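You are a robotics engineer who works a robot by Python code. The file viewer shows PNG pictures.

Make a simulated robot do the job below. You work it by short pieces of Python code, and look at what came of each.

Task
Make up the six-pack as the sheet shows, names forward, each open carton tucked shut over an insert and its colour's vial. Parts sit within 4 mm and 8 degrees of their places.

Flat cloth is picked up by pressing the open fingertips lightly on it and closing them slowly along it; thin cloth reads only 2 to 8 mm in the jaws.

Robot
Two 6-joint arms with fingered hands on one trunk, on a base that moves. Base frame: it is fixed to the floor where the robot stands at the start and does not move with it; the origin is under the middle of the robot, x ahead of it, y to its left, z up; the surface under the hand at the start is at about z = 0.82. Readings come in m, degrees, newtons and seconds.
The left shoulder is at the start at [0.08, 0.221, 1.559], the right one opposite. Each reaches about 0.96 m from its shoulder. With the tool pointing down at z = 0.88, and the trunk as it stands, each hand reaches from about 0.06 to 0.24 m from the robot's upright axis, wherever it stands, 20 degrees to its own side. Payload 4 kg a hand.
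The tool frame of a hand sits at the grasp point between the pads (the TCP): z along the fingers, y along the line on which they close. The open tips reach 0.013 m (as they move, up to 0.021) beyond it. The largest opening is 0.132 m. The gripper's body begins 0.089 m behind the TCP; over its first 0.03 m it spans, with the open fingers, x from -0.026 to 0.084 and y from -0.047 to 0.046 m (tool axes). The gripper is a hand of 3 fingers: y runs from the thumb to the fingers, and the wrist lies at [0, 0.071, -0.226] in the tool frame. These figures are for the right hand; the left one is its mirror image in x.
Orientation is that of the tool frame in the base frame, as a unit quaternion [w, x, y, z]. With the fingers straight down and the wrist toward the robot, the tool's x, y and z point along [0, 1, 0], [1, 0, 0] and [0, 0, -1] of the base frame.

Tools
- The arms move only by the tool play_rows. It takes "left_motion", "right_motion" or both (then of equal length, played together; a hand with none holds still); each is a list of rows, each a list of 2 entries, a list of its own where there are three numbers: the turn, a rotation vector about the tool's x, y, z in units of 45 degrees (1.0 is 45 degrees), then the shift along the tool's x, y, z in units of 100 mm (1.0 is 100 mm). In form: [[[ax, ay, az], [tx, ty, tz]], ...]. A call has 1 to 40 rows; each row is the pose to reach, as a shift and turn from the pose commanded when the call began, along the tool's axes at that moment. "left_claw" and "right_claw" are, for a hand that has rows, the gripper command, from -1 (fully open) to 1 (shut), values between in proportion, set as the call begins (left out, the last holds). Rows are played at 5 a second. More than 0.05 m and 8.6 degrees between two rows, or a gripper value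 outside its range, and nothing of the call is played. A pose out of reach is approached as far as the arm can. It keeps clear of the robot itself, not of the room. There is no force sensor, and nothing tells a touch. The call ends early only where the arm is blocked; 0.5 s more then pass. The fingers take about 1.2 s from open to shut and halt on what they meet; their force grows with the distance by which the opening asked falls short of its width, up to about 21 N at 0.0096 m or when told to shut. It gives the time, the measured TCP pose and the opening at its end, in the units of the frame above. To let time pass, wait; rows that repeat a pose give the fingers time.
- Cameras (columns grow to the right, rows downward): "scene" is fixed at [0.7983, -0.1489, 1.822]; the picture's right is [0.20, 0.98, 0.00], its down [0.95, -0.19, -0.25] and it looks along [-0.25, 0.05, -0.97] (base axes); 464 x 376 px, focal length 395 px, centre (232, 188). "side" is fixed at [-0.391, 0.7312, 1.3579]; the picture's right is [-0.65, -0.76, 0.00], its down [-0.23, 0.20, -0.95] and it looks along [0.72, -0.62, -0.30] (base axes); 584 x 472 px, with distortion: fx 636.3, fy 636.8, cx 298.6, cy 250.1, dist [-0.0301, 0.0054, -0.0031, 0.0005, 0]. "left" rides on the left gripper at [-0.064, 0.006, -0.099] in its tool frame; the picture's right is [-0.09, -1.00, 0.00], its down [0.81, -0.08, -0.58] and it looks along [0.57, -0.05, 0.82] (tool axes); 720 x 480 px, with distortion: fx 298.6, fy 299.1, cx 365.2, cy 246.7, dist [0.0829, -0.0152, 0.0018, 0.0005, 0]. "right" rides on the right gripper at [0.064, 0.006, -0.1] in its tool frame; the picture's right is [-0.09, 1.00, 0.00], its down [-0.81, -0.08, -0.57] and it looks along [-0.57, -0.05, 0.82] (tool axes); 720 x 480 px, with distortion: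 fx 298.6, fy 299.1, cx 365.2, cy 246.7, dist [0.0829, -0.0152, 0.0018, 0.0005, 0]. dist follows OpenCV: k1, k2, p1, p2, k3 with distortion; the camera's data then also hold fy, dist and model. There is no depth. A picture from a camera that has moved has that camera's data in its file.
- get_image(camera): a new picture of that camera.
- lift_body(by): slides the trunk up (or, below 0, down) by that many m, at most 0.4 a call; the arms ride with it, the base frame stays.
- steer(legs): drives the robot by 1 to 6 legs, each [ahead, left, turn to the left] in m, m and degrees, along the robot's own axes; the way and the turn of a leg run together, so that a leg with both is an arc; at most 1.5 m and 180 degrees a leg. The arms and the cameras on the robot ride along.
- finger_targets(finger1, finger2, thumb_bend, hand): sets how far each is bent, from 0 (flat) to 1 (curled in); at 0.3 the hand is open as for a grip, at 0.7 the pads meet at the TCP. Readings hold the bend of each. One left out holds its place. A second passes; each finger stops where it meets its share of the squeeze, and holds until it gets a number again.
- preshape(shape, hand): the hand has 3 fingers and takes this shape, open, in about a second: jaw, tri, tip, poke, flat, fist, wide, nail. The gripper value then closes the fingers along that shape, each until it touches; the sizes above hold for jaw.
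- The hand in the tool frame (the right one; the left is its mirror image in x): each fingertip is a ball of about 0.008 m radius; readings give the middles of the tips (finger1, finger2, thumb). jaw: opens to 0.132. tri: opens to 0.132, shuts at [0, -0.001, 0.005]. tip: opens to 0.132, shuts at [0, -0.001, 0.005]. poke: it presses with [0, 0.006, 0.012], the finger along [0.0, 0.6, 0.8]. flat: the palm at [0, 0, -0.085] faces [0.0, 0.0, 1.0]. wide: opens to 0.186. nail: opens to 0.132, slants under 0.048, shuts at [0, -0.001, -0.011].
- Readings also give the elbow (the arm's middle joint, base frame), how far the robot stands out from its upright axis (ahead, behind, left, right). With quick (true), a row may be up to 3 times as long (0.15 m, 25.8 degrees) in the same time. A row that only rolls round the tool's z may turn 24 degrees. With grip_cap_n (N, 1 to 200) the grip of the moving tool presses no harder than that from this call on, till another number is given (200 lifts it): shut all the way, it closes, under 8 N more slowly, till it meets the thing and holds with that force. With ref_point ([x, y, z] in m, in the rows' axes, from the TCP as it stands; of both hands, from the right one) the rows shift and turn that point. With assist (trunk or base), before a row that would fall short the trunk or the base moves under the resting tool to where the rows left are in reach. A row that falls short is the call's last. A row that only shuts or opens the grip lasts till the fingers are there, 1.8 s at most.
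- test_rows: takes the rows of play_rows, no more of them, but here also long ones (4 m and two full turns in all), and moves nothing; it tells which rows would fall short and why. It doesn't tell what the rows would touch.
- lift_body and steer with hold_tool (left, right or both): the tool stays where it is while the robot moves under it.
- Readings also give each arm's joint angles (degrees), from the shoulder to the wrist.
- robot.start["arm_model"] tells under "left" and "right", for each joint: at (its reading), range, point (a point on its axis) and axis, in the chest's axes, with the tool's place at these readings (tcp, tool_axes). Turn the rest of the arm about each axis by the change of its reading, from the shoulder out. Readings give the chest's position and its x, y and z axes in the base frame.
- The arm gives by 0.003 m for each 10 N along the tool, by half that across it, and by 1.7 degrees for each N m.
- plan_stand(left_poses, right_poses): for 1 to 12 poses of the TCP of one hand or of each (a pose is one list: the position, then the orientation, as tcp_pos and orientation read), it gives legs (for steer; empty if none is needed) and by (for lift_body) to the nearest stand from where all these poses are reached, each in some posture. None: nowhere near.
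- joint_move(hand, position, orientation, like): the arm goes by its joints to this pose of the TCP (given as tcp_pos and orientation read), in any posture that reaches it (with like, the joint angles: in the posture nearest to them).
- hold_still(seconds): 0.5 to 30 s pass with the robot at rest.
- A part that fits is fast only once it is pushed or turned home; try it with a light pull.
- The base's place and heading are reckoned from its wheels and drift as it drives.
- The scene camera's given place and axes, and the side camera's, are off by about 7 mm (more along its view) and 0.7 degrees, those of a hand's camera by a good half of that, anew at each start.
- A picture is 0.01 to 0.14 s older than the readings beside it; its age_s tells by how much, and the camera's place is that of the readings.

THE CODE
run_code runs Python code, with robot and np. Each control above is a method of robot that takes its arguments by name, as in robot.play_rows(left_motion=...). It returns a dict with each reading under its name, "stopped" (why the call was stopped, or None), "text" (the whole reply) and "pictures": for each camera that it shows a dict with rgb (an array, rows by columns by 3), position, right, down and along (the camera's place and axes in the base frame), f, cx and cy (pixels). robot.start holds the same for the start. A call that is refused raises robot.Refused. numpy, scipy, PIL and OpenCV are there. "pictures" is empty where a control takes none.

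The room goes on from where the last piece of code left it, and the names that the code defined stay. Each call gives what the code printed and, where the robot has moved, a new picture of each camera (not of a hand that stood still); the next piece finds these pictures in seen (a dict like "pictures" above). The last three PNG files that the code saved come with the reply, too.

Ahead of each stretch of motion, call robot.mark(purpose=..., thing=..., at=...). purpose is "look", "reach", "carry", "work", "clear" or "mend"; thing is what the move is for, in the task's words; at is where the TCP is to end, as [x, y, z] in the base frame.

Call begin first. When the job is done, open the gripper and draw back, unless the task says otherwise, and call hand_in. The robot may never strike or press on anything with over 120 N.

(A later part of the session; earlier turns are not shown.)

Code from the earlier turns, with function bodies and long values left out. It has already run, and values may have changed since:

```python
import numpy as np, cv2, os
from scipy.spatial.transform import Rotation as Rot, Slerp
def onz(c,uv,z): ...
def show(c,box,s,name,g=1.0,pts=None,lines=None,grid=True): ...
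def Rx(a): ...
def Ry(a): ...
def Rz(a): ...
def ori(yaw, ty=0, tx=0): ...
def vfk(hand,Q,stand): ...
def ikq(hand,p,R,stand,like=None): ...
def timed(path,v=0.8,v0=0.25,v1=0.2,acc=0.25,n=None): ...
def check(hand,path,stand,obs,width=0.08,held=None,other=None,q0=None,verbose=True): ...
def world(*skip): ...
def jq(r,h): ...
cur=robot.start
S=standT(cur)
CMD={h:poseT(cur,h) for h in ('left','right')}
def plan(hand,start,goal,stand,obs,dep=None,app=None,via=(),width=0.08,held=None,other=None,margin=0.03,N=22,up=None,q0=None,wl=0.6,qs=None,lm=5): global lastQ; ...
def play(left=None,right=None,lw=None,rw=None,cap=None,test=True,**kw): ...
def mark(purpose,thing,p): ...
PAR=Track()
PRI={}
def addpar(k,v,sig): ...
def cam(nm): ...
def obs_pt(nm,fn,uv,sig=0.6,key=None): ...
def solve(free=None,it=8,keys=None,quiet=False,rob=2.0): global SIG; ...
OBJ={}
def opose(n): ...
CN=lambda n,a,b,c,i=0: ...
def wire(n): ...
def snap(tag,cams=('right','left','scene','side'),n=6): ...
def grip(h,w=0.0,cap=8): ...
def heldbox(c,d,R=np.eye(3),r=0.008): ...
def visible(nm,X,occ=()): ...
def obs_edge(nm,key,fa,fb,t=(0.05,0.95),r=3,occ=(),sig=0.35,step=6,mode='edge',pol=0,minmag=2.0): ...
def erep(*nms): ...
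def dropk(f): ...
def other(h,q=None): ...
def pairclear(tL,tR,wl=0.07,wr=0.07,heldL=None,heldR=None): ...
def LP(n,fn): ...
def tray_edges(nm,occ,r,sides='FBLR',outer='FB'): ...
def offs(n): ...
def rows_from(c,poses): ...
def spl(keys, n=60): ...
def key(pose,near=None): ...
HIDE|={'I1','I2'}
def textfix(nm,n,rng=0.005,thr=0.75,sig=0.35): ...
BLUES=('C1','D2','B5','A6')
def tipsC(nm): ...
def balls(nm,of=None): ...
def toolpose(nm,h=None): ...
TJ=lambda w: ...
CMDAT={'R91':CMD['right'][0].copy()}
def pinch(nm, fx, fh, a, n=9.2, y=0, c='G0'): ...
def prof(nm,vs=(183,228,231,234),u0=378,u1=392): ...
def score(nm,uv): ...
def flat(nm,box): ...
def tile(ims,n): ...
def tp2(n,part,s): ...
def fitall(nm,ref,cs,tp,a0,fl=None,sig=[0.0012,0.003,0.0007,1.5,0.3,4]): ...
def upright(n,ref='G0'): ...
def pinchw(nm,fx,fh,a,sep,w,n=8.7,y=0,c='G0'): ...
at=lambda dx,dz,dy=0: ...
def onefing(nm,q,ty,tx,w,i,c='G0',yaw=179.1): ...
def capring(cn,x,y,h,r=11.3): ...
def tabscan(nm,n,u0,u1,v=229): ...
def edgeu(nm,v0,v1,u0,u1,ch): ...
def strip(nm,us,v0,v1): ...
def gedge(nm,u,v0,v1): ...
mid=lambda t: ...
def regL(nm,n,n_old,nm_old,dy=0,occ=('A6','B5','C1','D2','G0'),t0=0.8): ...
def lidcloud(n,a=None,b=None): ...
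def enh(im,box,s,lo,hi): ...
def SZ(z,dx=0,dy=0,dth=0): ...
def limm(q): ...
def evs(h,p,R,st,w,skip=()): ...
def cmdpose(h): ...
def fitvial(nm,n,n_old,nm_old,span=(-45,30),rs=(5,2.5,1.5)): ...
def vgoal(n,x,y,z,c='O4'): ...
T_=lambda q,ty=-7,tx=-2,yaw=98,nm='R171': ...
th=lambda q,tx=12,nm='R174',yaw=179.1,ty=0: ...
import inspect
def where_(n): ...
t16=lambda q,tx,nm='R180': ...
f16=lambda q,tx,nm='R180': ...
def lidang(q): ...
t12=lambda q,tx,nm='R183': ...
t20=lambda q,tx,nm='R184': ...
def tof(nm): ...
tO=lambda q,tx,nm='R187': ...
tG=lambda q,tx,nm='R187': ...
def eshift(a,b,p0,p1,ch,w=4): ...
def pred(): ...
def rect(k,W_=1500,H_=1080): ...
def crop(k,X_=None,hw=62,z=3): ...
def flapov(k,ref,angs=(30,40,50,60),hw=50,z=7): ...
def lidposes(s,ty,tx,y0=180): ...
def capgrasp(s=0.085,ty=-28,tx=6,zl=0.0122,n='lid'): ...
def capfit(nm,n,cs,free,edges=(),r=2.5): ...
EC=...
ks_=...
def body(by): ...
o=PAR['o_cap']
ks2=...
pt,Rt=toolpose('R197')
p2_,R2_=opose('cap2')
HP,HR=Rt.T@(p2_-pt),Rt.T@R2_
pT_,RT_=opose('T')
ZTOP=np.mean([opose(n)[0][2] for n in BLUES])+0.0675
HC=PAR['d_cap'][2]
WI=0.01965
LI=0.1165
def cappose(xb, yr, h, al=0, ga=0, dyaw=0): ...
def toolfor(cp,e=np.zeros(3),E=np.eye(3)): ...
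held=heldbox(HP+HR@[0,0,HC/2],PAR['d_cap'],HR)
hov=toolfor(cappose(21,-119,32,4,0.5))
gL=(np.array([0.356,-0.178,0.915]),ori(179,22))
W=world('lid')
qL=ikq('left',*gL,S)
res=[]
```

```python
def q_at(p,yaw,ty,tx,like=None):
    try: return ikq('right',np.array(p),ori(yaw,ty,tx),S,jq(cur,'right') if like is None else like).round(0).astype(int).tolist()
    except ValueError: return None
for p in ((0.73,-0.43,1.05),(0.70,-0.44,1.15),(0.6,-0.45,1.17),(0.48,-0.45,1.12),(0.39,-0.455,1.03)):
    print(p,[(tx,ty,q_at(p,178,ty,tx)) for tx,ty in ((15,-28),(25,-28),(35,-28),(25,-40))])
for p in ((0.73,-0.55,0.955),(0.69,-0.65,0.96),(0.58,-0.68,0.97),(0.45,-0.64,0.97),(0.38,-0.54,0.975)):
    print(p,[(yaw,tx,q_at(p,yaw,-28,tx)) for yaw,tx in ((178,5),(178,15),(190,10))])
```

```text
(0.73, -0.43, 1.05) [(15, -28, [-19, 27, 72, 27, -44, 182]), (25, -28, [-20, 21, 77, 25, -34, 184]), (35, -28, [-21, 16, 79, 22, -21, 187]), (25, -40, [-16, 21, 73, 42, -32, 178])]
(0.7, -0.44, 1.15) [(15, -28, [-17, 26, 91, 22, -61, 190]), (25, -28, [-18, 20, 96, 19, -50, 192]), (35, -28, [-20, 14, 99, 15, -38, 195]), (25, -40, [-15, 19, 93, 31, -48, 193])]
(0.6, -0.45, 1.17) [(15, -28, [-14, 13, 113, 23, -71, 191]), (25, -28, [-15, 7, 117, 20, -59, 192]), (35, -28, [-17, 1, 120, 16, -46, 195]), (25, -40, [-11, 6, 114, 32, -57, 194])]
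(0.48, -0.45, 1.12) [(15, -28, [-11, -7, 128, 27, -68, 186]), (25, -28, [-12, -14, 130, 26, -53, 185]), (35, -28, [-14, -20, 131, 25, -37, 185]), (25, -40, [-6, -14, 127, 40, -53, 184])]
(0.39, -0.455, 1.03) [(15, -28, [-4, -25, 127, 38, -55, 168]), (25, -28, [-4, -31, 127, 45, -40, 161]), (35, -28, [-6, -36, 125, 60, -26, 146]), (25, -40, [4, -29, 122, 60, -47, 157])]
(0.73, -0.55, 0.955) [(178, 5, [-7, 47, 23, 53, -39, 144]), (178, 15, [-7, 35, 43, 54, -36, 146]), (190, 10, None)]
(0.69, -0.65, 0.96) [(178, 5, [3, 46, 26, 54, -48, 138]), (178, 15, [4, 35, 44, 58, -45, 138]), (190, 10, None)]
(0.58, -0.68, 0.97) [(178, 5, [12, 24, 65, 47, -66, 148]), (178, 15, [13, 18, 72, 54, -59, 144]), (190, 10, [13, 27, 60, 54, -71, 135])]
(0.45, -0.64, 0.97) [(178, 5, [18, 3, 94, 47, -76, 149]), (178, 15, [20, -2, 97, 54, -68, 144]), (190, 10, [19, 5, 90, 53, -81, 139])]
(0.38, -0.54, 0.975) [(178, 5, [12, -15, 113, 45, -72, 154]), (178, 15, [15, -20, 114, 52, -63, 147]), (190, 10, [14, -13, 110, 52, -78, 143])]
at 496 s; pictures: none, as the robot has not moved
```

```python
print([np.round(onz(cam('SD194'),uv,0.0),2) for uv in ((365,371),(446,384),(448,412))], np.round(onz(cam('S194'),(0,200),0.95),2),np.round(onz(cam('S194'),(100,376),0.95),2))
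k0=key(CMD['right'],178);kh=key(hov,178)
pth=spl([k0,[0.731,-0.53,0.953,178.5,-28,9],[0.695,-0.64,0.96,179,-28,12],[0.58,-0.68,0.968,180,-28,12],[0.455,-0.64,0.978,179,-28,9],[0.38,-0.535,0.982,177.5,-28,4],[kh[0]+0.002,kh[1]-0.012,kh[2]+0.017,kh[3],kh[4],kh[5]+0.5],kh],n=120)
Q=check('right',pth,S,W,0.043,held=held,other=other('right',qL),q0=jq(cur,'right'))
F=vfk('right',Q,S);print(F['el'].min(0),F['w'].min(0))
tR=timed(pth,v=0.75,v0=0.2,v1=0.15,acc=0.15)
pL=spl([key(CMD['left'],179),[0.372,-0.15,0.965,179,12,0],key(gL,179)]);tL=timed(pL,n=len(tR))
check('left',pL,S,W,0.084);print(len(tR),pairclear(tL,tR,0.084,0.043,heldR=held).min())
print(robot.test_rows(right_motion=rows_from(CMD['right'],tR),left_motion=rows_from(CMD['left'],tL))['text'])
```

```text
[array([ 0.73, -1.49,  0.  ]), array([ 0.39, -1.53,  0.  ]), array([ 0.33, -1.32,  0.  ])] [ 0.19 -0.78  0.95] [ 0.64 -0.78  0.95]
right len 14.2 qmin [-19. -22.  34.  37. -75. 138.] qmax [ 18.  41. 118.  57. -36. 165.] near {'wall': (0.027, 0, 21), 'A6': (0.03, 59, 33), 'C1': (0.032, 59, 35), 'G3_lid': (0.028, 51, 27), 'O4_lid': (0.03, 49, 27), 'column': (0.023, 55, 49)}
[-0.0431 -0.589   1.1509] [ 0.2795 -0.7768  1.1401]
left len 2.3 qmin [ -10.  -50.  124.  -21.  -61. -149.] qmax [  -0.  -46.  140.    0.  -30. -142.] near {'column': (0.027, 48, 37)}
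23 0.059
every row is in reach
left fingertips at the last pose, as now bent (base frame): [[0.348, -0.029, 0.908], [0.356, -0.05, 0.917], [0.445, 0.0, 0.914]]
right fingertips at the last pose, as now bent (base frame): [[0.482, -0.288, 0.948], [0.474, -0.268, 0.96], [0.533, -0.258, 0.955]]
at 496 s; pictures: scene, side
```

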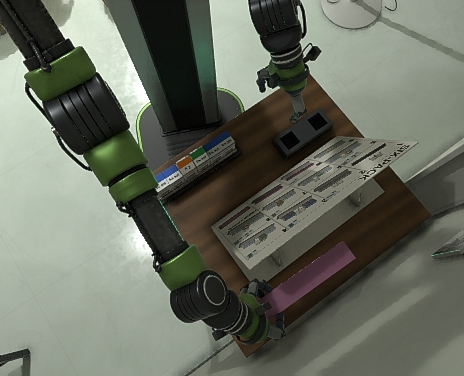

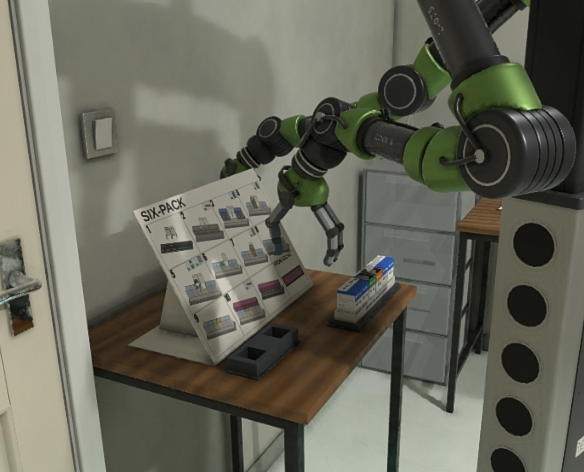

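```python
PH=np.array([[a,b,z] for a in (-0.0196,0.0196) for b in np.linspace(-0.1165,0.1165,21) for z in (0.003,0.026)]);held=(HP+PH@HR.T,np.full(len(PH),0.004))
hov=toolfor(cappose(21,-119,35,4,0.5));kh=key(hov,178)
pth=spl([k0,[0.731,-0.53,0.953,178.5,-28,9],[0.695,-0.64,0.96,179,-28,12],[0.58,-0.68,0.968,180,-28,12],[0.455,-0.64,0.978,179,-28,9],[0.378,-0.535,0.984,177.5,-28,4],[kh[0]+0.002,kh[1]-0.012,kh[2]+0.016,kh[3],kh[4],kh[5]+0.5],kh],n=120)
Q=check('right',pth,S,W,0.043,held=held,other=other('right',qL),q0=jq(cur,'right'))
tR=timed(pth,v=0.72,v0=0.2,v1=0.12,acc=0.15);tL=timed(pL,n=len(tR))
assert Q[:,5].max()<169
mark('carry','pink lid',toolfor(cappose(19.65,-116.5,-26))[0])
play(left=tL,right=tR)
snap(198,n=10)
for nm in ('R198','L198'): CMDAT[nm]=CMD['right' if nm[0]=='R' else 'left'][0].copy()
def capfromR(nm,n):
    pt,Rt=toolpose(nm);OBJ[n]='d_cap';HIDE.add(n);e=Rot.from_matrix(Rt@HR).as_euler('ZXY',degrees=True);p=pt+Rt@HP
    addpar('o_'+n,[p[0],p[1],p[2]-PAR['zt'][0],*e],[.003,.003,.003,0.6,0.6,0.6])
capfromR('R198','cap3')
show(cam('R198'),(250,20,470,360),3,'a.png',0.6,lines=wire('cap3')+wire('A6')+wire('T'))
show(cam('L198'),(270,150,450,400),4.2,'b.png',0.6,lines=wire('cap3')+wire('C1')+wire('T'))
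```

```text
right len 14.2 qmin [-19. -22.  34.  37. -75. 138.] qmax [ 18.  41. 119.  57. -36. 166.] near {'wall': (0.027, 0, 21), 'A6': (0.034, 59, 67), 'B5': (0.034, 59, 75), 'G3_body': (0.035, 59, 87), 'G3_lid': (0.006, 59, 89), 'O4_body': (0.034, 59, 81), 'O4_lid': (0.005, 59, 81), 'column': (0.023, 55, 121)}
t 501.7 stopped None stand [  0.0668  -0.2351 -23.8      1.5266]
  left [ 0.3547 -0.1773  0.9168] err mm [-1.3  0.7  1.8] deg [ 0.3  -0.04 -0.14] w 0.0841 q [   0.9  -48.9  123.8    2.4  -30.2 -151.6]
  right [ 0.3544 -0.4528  0.9597] err mm [1.2 1.9 1.4] deg [ 0.22 -0.16  0.14] w 0.0425 q [ -3.4 -20.5 116.1  36.9 -64.9 166.4]
at 502 s; pictures: scene, right, left, side, a.png, b.png
```

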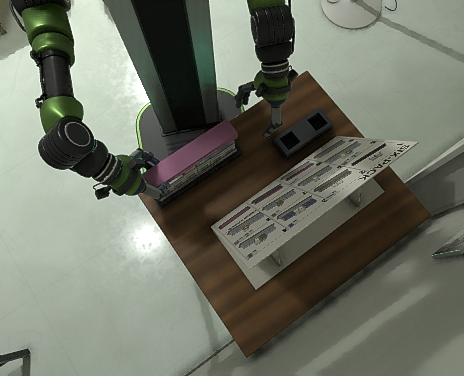

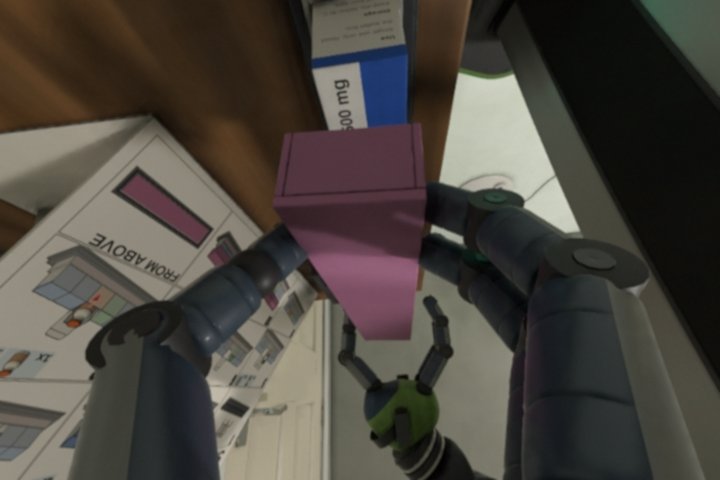

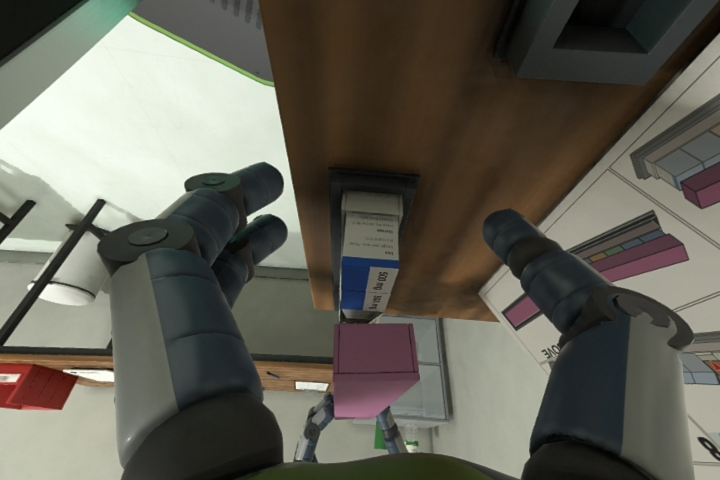

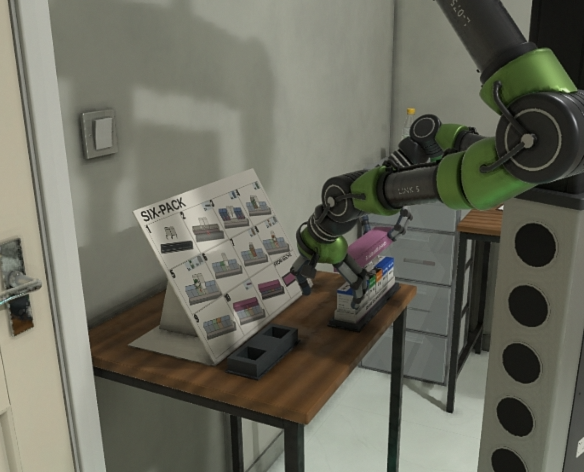

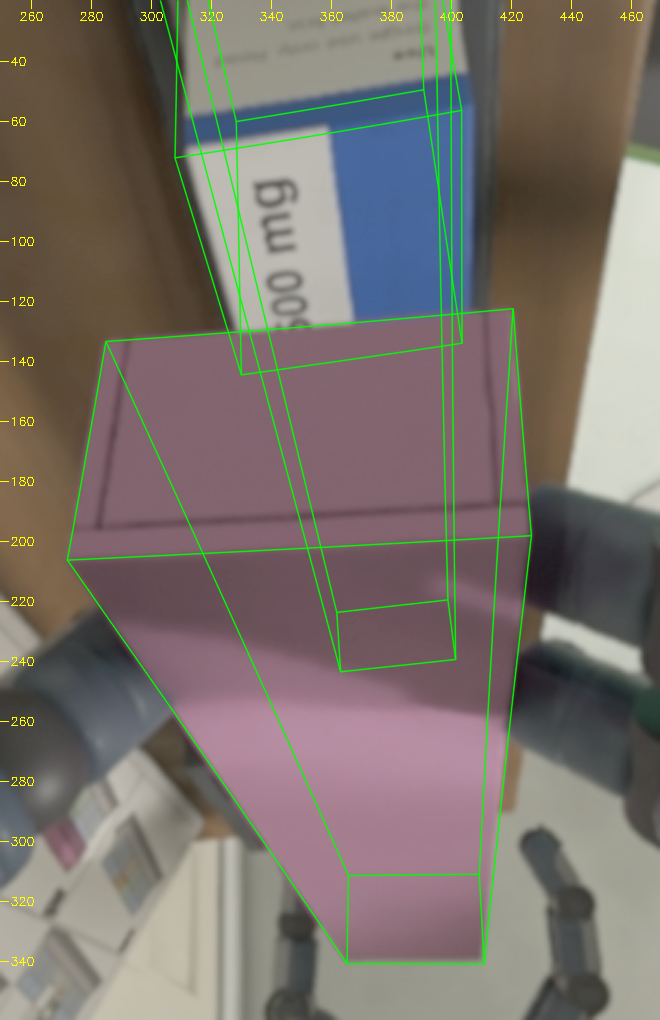

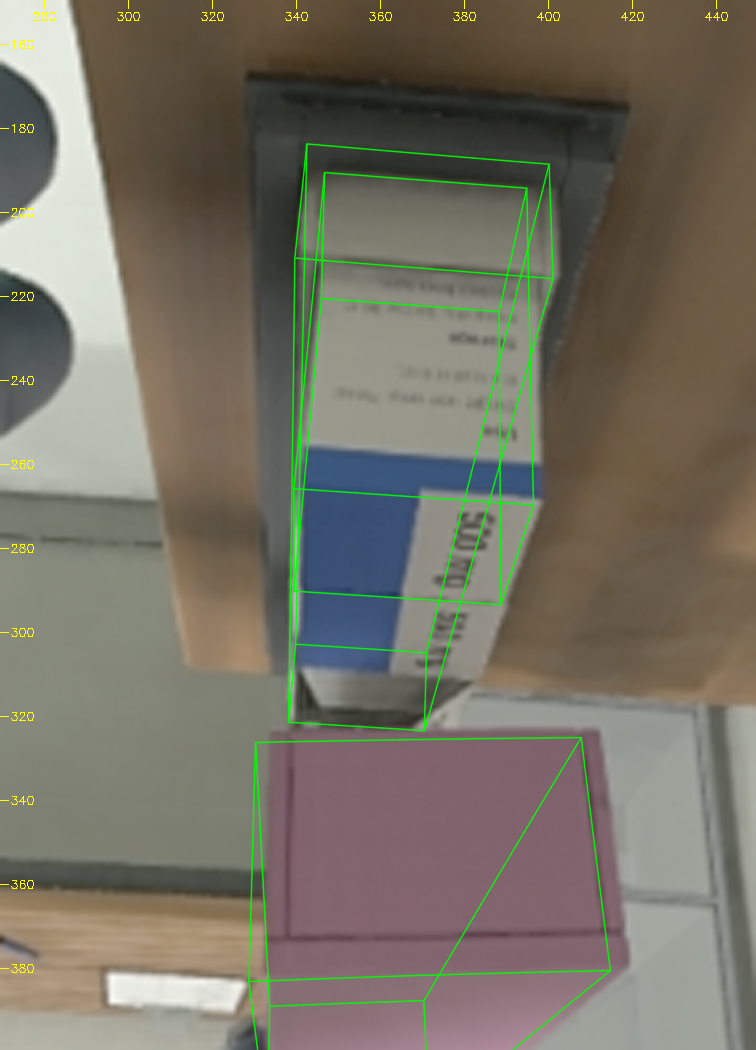

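```python
def capedges(nm,n,r):
    s=-1 if nm[0]=='R' else 1
    L_=[((1,s,0),(-1,s,0),(0.08,0.92)),((1,s,0),(1,s,1),(0.1,0.85)),((-1,s,0),(-1,s,1),(0.1,0.8)),((1,s,1),(1,-s,1),(0.01,0.08)),((-1,s,1),(-1,-s,1),(0.01,0.06))]
    for a,b,t in L_: obs_edge(nm,(n,a,b),CN(n,*a),CN(n,*b),t=t,r=r,step=4)
    t_=(0.35,0.97) if s<0 else (0.08,0.6)
    for a in (-1,1): obs_edge(nm,(n,'long',a),CN(n,a,s,1),CN(n,a,-s,1),t=t_,r=r,step=5)
    if s<0: obs_edge(nm,(n,'far'),CN(n,1,1,1),CN(n,-1,1,1),t=(0.1,0.9),r=r,step=5)
    obs_edge(nm,(n,'seam'),LP(n,lambda h:[-0.019,s*h[1],h[2]-PAR['seam'][0]]),LP(n,lambda h:[0.019,s*h[1],h[2]-PAR['seam'][0]]),r=r,mode='valley',step=5)
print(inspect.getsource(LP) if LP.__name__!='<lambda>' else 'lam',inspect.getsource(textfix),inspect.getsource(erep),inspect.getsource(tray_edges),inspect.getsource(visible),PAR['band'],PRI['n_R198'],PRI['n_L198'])
show(cam('R198'),(295,0,425,140),7,'a.png',0.6)
show(cam('L198'),(322,240,428,395),6.5,'b.png',0.6)
```

```text
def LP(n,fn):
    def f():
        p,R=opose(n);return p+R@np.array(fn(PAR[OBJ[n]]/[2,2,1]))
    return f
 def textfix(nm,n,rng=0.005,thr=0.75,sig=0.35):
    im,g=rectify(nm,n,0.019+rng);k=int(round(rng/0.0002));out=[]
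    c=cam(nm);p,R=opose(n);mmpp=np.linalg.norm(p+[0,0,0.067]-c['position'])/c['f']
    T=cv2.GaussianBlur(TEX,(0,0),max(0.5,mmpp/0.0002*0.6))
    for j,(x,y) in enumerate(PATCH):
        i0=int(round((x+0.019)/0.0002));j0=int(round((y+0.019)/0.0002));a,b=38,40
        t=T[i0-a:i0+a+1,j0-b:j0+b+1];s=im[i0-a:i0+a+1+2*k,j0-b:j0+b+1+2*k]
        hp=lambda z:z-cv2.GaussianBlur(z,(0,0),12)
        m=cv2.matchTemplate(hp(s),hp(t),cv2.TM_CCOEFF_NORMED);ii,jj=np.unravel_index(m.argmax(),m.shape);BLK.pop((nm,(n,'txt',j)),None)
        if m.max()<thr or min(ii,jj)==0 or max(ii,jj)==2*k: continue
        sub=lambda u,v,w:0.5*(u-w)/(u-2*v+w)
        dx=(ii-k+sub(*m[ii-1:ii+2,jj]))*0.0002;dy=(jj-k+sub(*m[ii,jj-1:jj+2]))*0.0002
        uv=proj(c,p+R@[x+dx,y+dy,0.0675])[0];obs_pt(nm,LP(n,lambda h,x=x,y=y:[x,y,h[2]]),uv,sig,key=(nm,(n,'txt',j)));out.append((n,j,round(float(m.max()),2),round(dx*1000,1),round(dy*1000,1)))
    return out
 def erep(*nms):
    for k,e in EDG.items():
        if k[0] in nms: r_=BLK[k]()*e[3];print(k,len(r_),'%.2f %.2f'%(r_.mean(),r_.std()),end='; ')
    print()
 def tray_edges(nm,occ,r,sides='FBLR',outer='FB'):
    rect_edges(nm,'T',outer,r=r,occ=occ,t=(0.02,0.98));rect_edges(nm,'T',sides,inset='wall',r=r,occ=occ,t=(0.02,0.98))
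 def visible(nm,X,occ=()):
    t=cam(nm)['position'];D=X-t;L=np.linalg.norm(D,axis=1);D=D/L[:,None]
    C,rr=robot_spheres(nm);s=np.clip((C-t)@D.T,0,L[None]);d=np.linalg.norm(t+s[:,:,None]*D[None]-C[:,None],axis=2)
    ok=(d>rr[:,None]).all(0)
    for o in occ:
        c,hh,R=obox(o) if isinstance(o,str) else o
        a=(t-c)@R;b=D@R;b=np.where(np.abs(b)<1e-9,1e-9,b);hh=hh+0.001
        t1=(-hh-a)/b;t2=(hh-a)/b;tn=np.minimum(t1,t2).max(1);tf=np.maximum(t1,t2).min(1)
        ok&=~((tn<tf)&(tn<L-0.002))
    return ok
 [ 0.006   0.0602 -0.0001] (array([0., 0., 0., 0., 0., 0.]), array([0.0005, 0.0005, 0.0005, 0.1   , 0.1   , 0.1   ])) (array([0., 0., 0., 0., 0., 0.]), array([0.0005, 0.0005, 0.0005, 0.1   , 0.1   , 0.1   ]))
at 502 s; pictures: a.png, b.png
```

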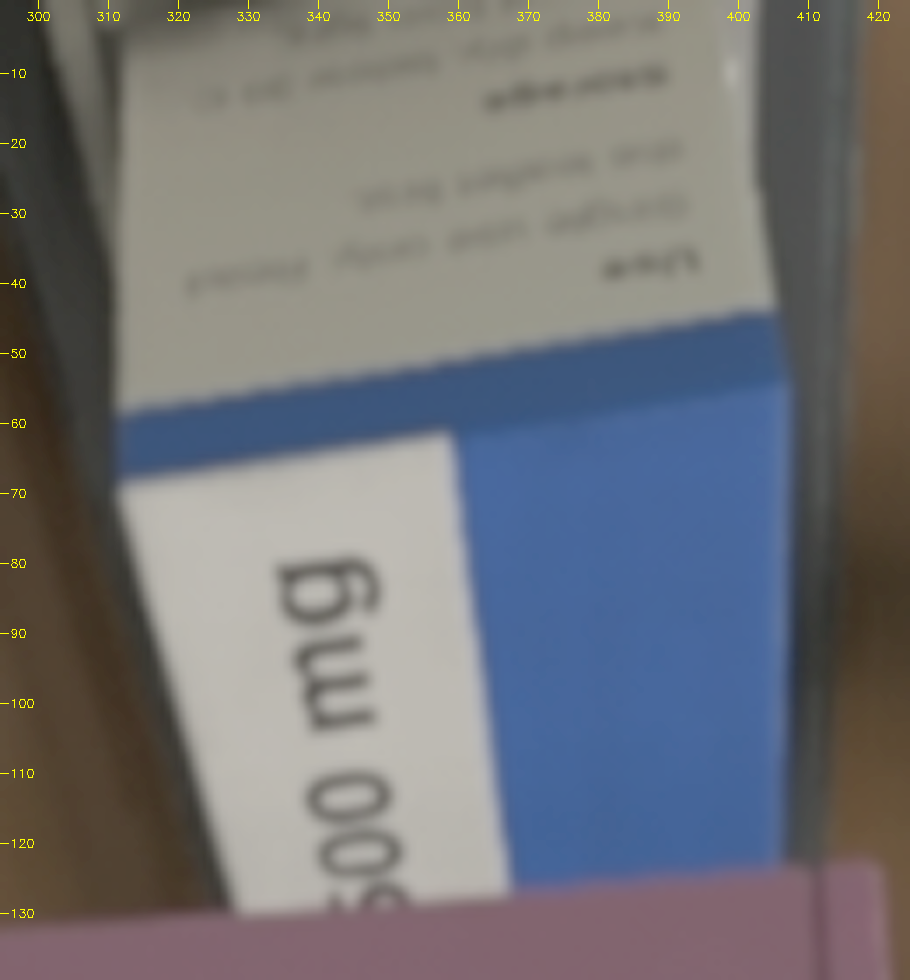

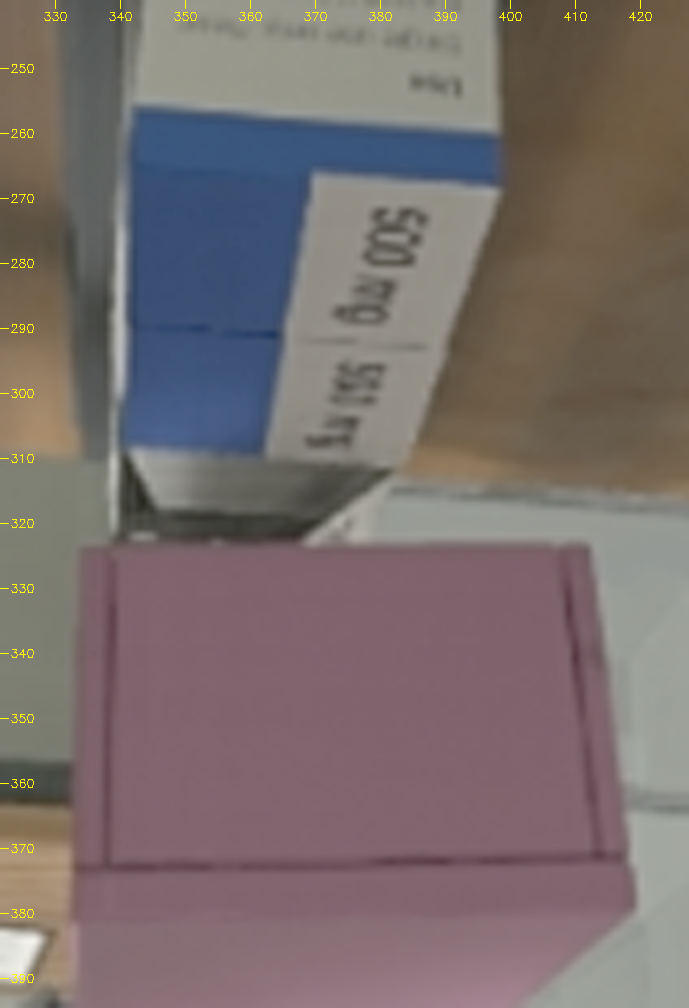

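```python
addpar('seam',[0.003],0.0005)
def blueedges(nm,n,capn,r):
    s=-1 if nm[0]=='R' else 1;oc=[capn]
    for a in (-1,1):
        obs_edge(nm,(n,'v',a),CN(n,a,s,0),CN(n,a,s,1),r=r,occ=oc,t=(0.72 if a<0 else 0.55,0.98),step=4)
        obs_edge(nm,(n,'tx',a),CN(n,a,-1,1),CN(n,a,1,1),r=r,occ=oc,t=(0.08,0.92),step=4)
    obs_edge(nm,(n,'ty'),CN(n,-1,s,1),CN(n,1,s,1),r=r,occ=oc,t=(0.55,0.95),step=4)
    obs_edge(nm,(n,'band'),LP(n,lambda h:[-h[0],s*h[1],PAR['band'][1]]),LP(n,lambda h:[h[0],s*h[1],PAR['band'][1]]),r=r,occ=oc,t=(0.08,0.92),step=4)
    obs_edge(nm,(n,'lab'),LP(n,lambda h:[PAR['band'][2],-h[1],h[2]]),LP(n,lambda h:[PAR['band'][2],h[1],h[2]]),r=r,occ=oc,t=(0.1,0.9),step=4)
def caprep(n):
    p,R=opose(n);out={}
    for nm_,s,c in (('right',-1,'A6'),('left',1,'C1')):
        pc_,Rc2=opose(c);X_=np.array([(p+R@[a*WI,s*LI,0]-pc_)@Rc2 for a in (1,-1)])*1000-[0,0,67.5]
        print(' ',nm_,'end: back gap %.2f front gap %.2f end gap %.2f %.2f  h back %.2f front %.2f'%(X_[0,0]-18.95,-18.95-X_[1,0],s*X_[0,1]-18.95,s*X_[1,1]-18.95,X_[0,2],X_[1,2]))
    c=p+R@[WI,-LI,0];q=(c-pT_)@RT_*1000;e=Rot.from_matrix(RT_.T@R).as_euler('ZXY',degrees=True)
    o=np.array([q[0],q[1],(c[2]-ZTOP)*1000,e[2],e[1],e[0]]);print('  cappose',o.round(2));return o
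def endfit(t,n,man={},rs=(3,1.6),free=()):
    Rn,Ln='R%d'%t,'L%d'%t;dropk(lambda k:k[0] in (Rn,Ln))
    for nm in (Rn,Ln): PRI['n_'+nm][1][:]=[0.002,0.002,0.002,0.25,0.25,0.25]
    PRI['o_'+n][1][:]=[0.006,0.006,0.006,1.5,1.5,1.5]
    fr=['n_'+Rn,'n_'+Ln,'o_'+n]+list(free);ks=lambda k:k[0] in (Rn,Ln)
    for (nm,o,c),uv in man.items(): obs_pt(nm,CN(o,*c),uv,1.2,key=(nm,o,c))
    if man: solve(free=fr,keys=ks,quiet=True)
    for r in rs:
        for nm,b in ((Rn,'A6'),(Ln,'C1')): capedges(nm,n,r);blueedges(nm,b,n,r)
        solve(free=fr,keys=ks,quiet=r!=rs[-1])
    print([(nm,(PAR['n_'+nm]*[1e3,1e3,1e3,1,1,1]).round(2).tolist()) for nm in (Rn,Ln)]);return caprep(n)
RC={(1,-1,1):(272.5,206.3),(-1,-1,1):(426.5,198.5),(1,-1,0):(284.5,133.2),(-1,-1,0):(420.3,122.8),(1,1,1):(364.7,340),(-1,1,1):(411,340)}
man={('R198','cap3',c):uv for c,uv in RC.items()}
man.update({('R198','A6',(1,-1,1)):(311,68.7),('R198','A6',(-1,-1,1)):(407.5,54.3),('L198','C1',(-1,1,1)):(341.3,265),('L198','C1',(1,1,1)):(398.7,268),
 ('L198','cap3',(-1,1,0)):(333.7,323.7),('L198','cap3',(1,1,0)):(412,323.2),('L198','cap3',(-1,1,1)):(332.3,381.5),('L198','cap3',(1,1,1)):(419.5,379.5)})
cp3=endfit(198,'cap3',man,rs=(2,1.5),free=['seam']);erep('R198','L198');print(PAR['seam'],SIG['o_cap3'])
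show(cam('R198'),(260,10,440,230),4.5,'a.png',0.6,lines=wire('cap3')+wire('A6'))
show(cam('L198'),(322,240,428,395),6.5,'b.png',0.6,lines=wire('cap3')+wire('C1'))
```

```text
cost 75 blocks 44 bad []
[('R198', [-1.35, 0.36, 0.66, 0.02, -0.17, 0.35]), ('L198', [-1.47, 1.86, 2.39, -0.3, -0.09, 0.03])]
  right end: back gap 4.68 front gap -3.39 end gap 0.64 0.48  h back 36.31 front 39.22
  left end: back gap 3.55 front gap -2.26 end gap -0.36 -0.14  h back 36.83 front 39.75
  cappose [  23.08 -117.43   36.31    4.18    0.08    0.18]
('R198', ('cap3', (1, -1, 0), (-1, -1, 0))) 27 0.07 0.37; ('R198', ('cap3', (1, -1, 0), (1, -1, 1))) 14 0.10 0.11; ('R198', ('cap3', (-1, -1, 0), (-1, -1, 1))) 13 -0.12 0.28; ('R198', ('cap3', (1, -1, 1), (1, 1, 1))) 8 0.08 0.17; ('R198', ('cap3', (-1, -1, 1), (-1, 1, 1))) 6 -0.02 0.18; ('R198', ('cap3', 'long', -1)) 10 0.13 0.22; ('R198', ('cap3', 'long', 1)) 11 -0.12 0.33; ('R198', ('cap3', 'far')) 8 -0.06 0.08; ('R198', ('cap3', 'seam')) 23 0.14 0.07; ('R198', ('A6', 'v', -1)) 7 0.00 0.09; ('R198', ('A6', 'tx', -1)) 14 -0.13 0.08; ('R198', ('A6', 'v', 1)) 11 0.15 0.19; ('R198', ('A6', 'tx', 1)) 13 -0.02 0.06; ('R198', ('A6', 'ty')) 10 0.70 0.04; ('R198', ('A6', 'band')) 20 -0.76 0.08; ('R198', ('A6', 'lab')) 13 0.03 0.07; ('L198', ('cap3', (1, 1, 0), (-1, 1, 0))) 16 0.34 0.29; ('L198', ('cap3', (1, 1, 0), (1, 1, 1))) 11 -0.06 0.12; ('L198', ('cap3', (-1, 1, 0), (-1, 1, 1))) 10 0.22 0.15; ('L198', ('cap3', (1, 1, 1), (1, -1, 1))) 3 -0.07 0.13; ('L198', ('cap3', 'long', -1)) 5 -0.20 0.54; ('L198', ('cap3', 'long', 1)) 8 -0.15 0.14; ('L198', ('cap3', 'seam')) 13 0.15 0.16; ('L198', ('C1', 'v', -1)) 6 -0.30 0.11; ('L198', ('C1', 'tx', -1)) 6 0.27 0.13; ('L198', ('C1', 'v', 1)) 9 0.04 0.13; ('L198', ('C1', 'tx', 1)) 6 -0.36 0.14; ('L198', ('C1',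 'ty')) 6 -0.57 0.07; ('L198', ('C1', 'band')) 12 0.65 0.16; ('L198', ('C1', 'lab')) 5 -0.24 0.10; 
[0.0036] [0.0001 0.0001 0.0001 0.0635 0.0859 0.2106]
at 502 s; pictures: a.png, b.png
```

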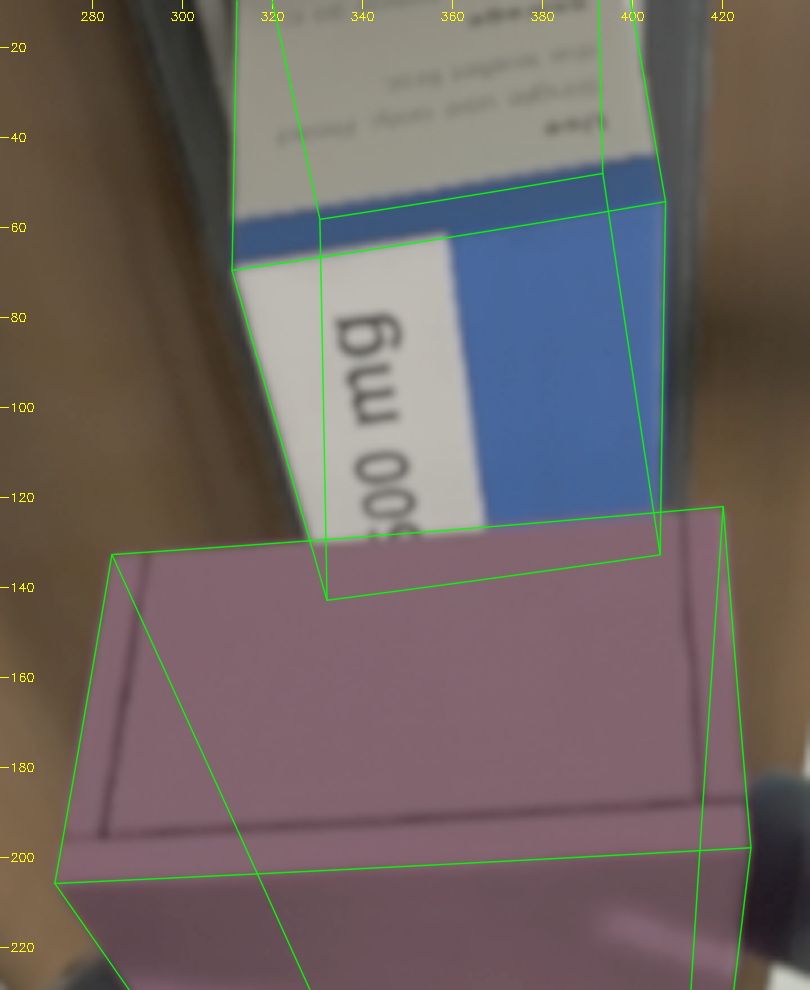

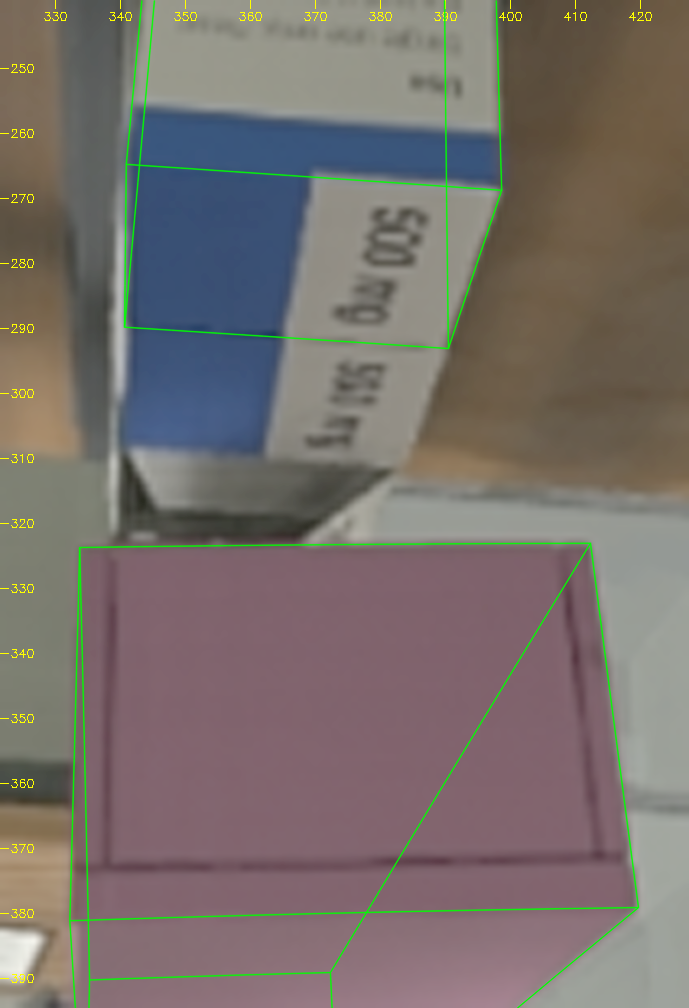

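```python
def capmove(n,*tg):
    p,R=opose(n);c=CMD['right'];out=[]
    for t_ in tg:
        q,Rq=cappose(*t_);D=Rq@R.T;out.append((q+D@(c[0]-p),D@c[1]))
    return out
def capcarry(n_old,n,t):
    # guess for the new picture: the lid keeps its place in the hand
    global HP,HR
    pt,Rt=toolpose(LASTR);p,R=opose(n_old);HP,HR=Rt.T@(p-pt),Rt.T@R
LASTR='R198'
def lookcap(t,n_old,n,tg):
    global LASTR,HP,HR
    pt,Rt=toolpose(LASTR);p,R=opose(n_old);HP,HR=Rt.T@(p-pt),Rt.T@R
    snap(t,('right','left'),n=10);Rn,Ln='R%d'%t,'L%d'%t
    PAR['n_'+Rn][:]=PAR['n_'+LASTR];PAR['n_'+Ln][:]=PAR['n_L'+LASTR[1:]];capfromR(Rn,n);LASTR=Rn
g=capmove('cap3',(22.5,-118.3,31,4.8,0.3,0),(22.2,-119,23,5.8,0.7,0),(22,-119.3,14,6.8,1.1,0),(22,-119.3,7,7.4,1.3,0),(22,-119.3,3,7.5,1.3,0))
print([ikq('right',*x,S,jq(cur,'right'))[5].round(1) for x in [CMD['right']]+g])
play(right=g)
lookcap(199,'cap3','cap4',None);caprep('cap4')
show(cam('R199'),(260,20,450,220),5,'a.png',0.6,lines=wire('cap4')+wire('A6'))
show(cam('L199'),(322,225,428,360),7,'b.png',0.6,lines=wire('cap4')+wire('C1'))
```

```text
[np.float64(165.7), np.float64(165.7), np.float64(165.6), np.float64(165.4), np.float64(165.2), np.float64(164.9)]
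t 503.1 stopped None stand [  0.0668  -0.2351 -23.8      1.5266]
  left [ 0.3547 -0.1773  0.9168] err mm [-1.3  0.7  1.8] deg [ 0.3  -0.04 -0.14] w 0.0841 q [   0.9  -48.9  123.8    2.4  -30.2 -151.6]
  right [ 0.3545 -0.4555  0.9299] err mm [0.9 1.5 3.2] deg [ 0.34  0.01 -0.14] w 0.0425 q [ -3.3 -18.5 109.8  37.1 -64.2 166.1]
  right end: back gap 1.84 front gap -0.78 end gap 0.47 0.18  h back 4.40 front 9.55
  left end: back gap 2.25 front gap -1.19 end gap -0.27 0.08  h back 10.26 front 15.42
  cappose [  20.28 -117.31    4.4     7.47    1.39   -0.2 ]
at 503 s; pictures: scene, right, side, a.png, b.png
```

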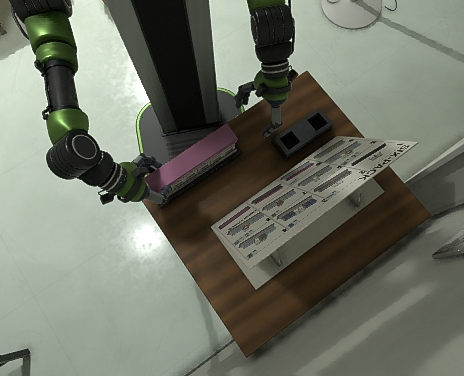

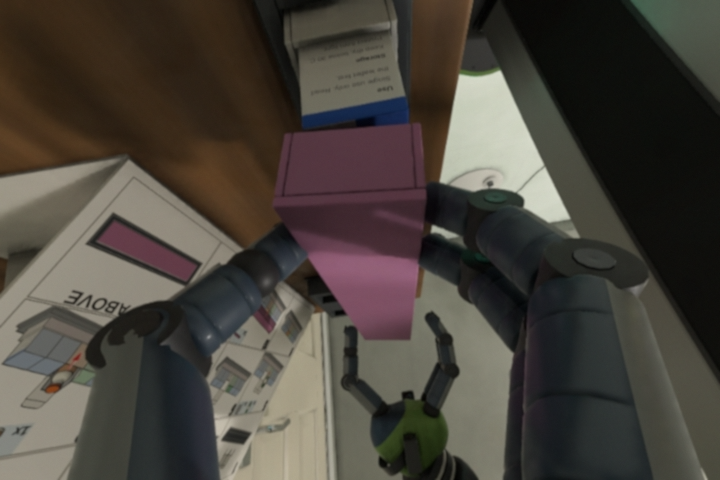

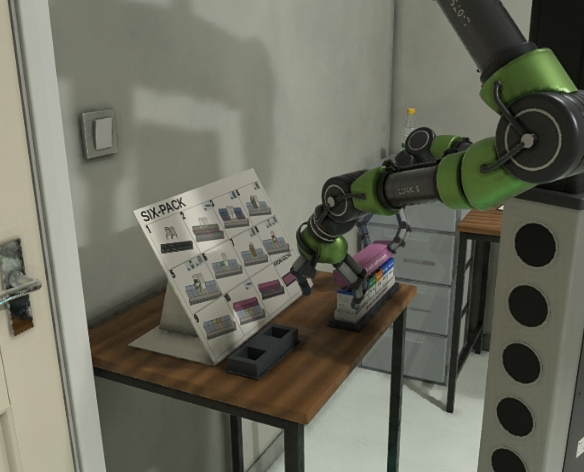

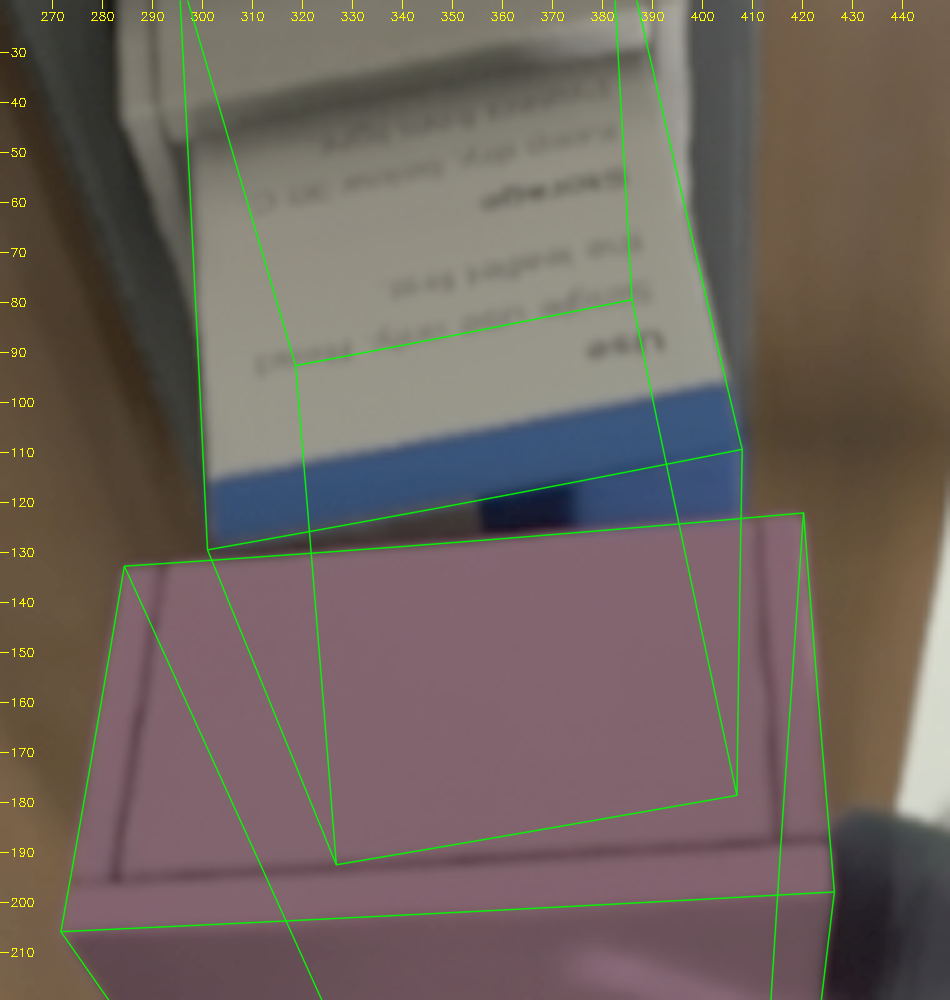

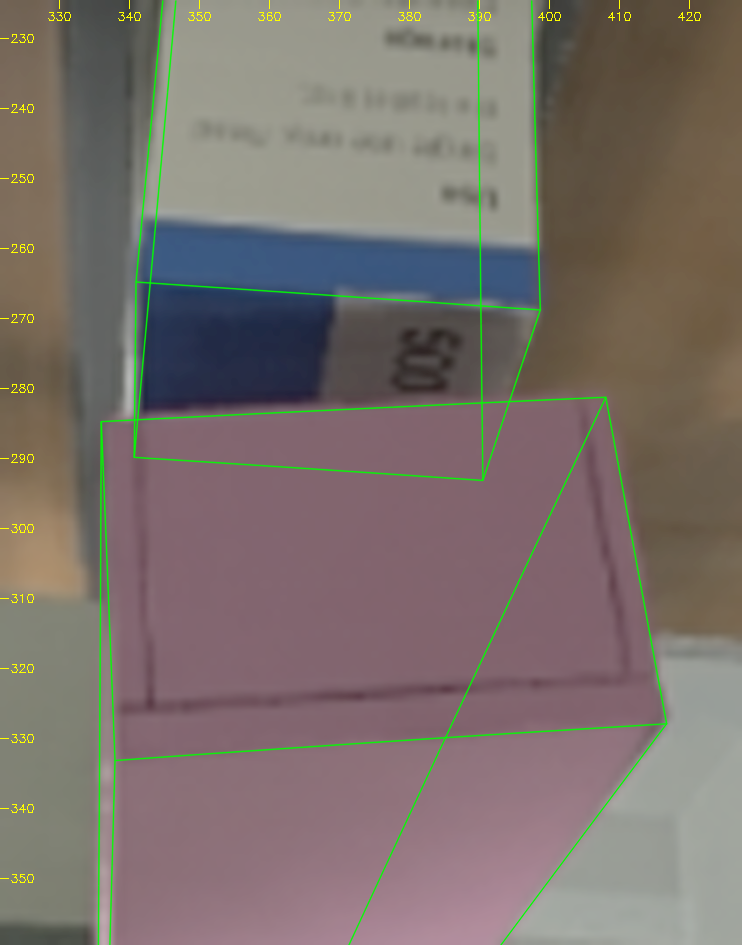

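```python
addpar('bandx',[0.0596],0.0006)
def blueedges(nm,n,capn,r):
    s=-1 if nm[0]=='R' else 1;oc=[capn]
    for a in (-1,1):
        obs_edge(nm,(n,'v',a),CN(n,a,s,0),CN(n,a,s,1),r=r,occ=oc,t=(0.72 if a<0 else 0.55,0.98),step=4)
        obs_edge(nm,(n,'tx',a),CN(n,a,-1,1),CN(n,a,1,1),r=r,occ=oc,t=(0.08,0.92),step=4,sig=0.6)
    obs_edge(nm,(n,'ty'),CN(n,-1,s,1),CN(n,1,s,1),r=r,occ=oc,t=(0.55,0.95),step=4,sig=0.8)
    obs_edge(nm,(n,'band'),LP(n,lambda h:[-h[0],s*h[1],PAR['bandx'][0]]),LP(n,lambda h:[h[0],s*h[1],PAR['bandx'][0]]),r=r,occ=oc,t=(0.08,0.92),step=4)
    obs_edge(nm,(n,'lab'),LP(n,lambda h:[PAR['band'][2],-h[1],h[2]]),LP(n,lambda h:[PAR['band'][2],h[1],h[2]]),r=r,occ=oc,t=(0.1,0.9),step=4)
endfit(198,'cap3',rs=(1.5,1.5),free=['bandx']);print(PAR['bandx'])
PRI['n_L199']=(PAR['n_L198'].copy(),PRI['n_L199'][1]);PAR['n_L199'][:]=PAR['n_L198']
cp4=endfit(199,'cap4',rs=(2.5,1.5,1.5));erep('R199','L199')
show(cam('R199'),(260,20,450,220),5,'a.png',0.6,lines=wire('cap4')+wire('A6')+wire('T')[1:2])
show(cam('L199'),(322,225,428,360),7,'b.png',0.6,lines=wire('cap4')+wire('C1'))
```

```text
cost 32 blocks 30 bad []
cost 34 blocks 30 bad []
[('R198', [-1.39, 0.53, 0.67, 0.03, -0.16, 0.28]), ('L198', [-1.02, 1.99, 2.64, -0.25, 0.04, 0.13])]
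  right end: back gap 4.69 front gap -3.40 end gap 0.60 0.42  h back 36.44 front 39.43
  left end: back gap 3.69 front gap -2.41 end gap -0.32 -0.08  h back 36.96 front 39.95
  cappose [  23.09 -117.39   36.44    4.29    0.08    0.15]
[0.061]
cost 45 blocks 28 bad []
cost 43 blocks 28 bad []
[('R199', [-1.87, 0.67, 0.72, -0.06, -0.26, 0.24]), ('L199', [-1.41, 1.91, 2.93, -0.25, -0.06, 0.26])]
  right end: back gap 2.12 front gap -1.08 end gap 0.52 0.23  h back 4.47 front 9.77
  left end: back gap 2.43 front gap -1.39 end gap -0.30 0.04  h back 9.87 front 15.17
  cappose [  20.56 -117.36    4.47    7.67    1.28   -0.17]
('R199', ('cap4', (1, -1, 0), (-1, -1, 0))) 27 0.05 0.20; ('R199', ('cap4', (1, -1, 0), (1, -1, 1))) 14 0.03 0.10; ('R199', ('cap4', (-1, -1, 0), (-1, -1, 1))) 13 -0.12 0.25; ('R199', ('cap4', (1, -1, 1), (1, 1, 1))) 8 0.04 0.24; ('R199', ('cap4', (-1, -1, 1), (-1, 1, 1))) 6 0.05 0.10; ('R199', ('cap4', 'long', -1)) 10 0.01 0.24; ('R199', ('cap4', 'long', 1)) 11 0.20 0.47; ('R199', ('cap4', 'far')) 8 -0.06 0.01; ('R199', ('cap4', 'seam')) 23 0.05 0.11; ('R199', ('A6', 'v', -1)) 9 0.05 0.25; ('R199', ('A6', 'v', 1)) 14 -0.11 0.20; ('R199', ('A6', 'ty')) 7 -0.82 0.08; ('R199', ('A6', 'band')) 22 0.15 0.07; ('L199', ('cap4', (1, 1, 0), (-1, 1, 0))) 15 0.16 0.24; ('L199', ('cap4', (1, 1, 0), (1, 1, 1))) 9 -0.08 0.23; ('L199', ('cap4', (-1, 1, 0), (-1, 1, 1))) 9 0.27 0.47; ('L199', ('cap4', (1, 1, 1), (1, -1, 1))) 3 -0.02 0.04; ('L199', ('cap4', (-1, 1, 1), (-1, -1, 1))) 2 -0.01 0.14; ('L199', ('cap4', 'long', -1)) 7 0.18 0.73; ('L199', ('cap4', 'long', 1)) 9 0.00 0.15; ('L199', ('cap4', 'seam')) 12 0.08 0.09; ('L199', ('C1', 'v', -1)) 6 -0.05 0.62; ('L199', ('C1', 'tx', -1)) 4 0.45 0.09; ('L199', ('C1', 'v', 1)) 9 0.20 0.12; ('L199', ('C1', 'tx', 1)) 3 0.04 0.16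; ('L199', ('C1', 'ty')) 6 0.57 0.49; ('L199', ('C1', 'band')) 12 -0.08 0.12; ('L199', ('C1', 'lab')) 3 -0.05 0.03;
at 503 s; pictures: a.png, b.png
```

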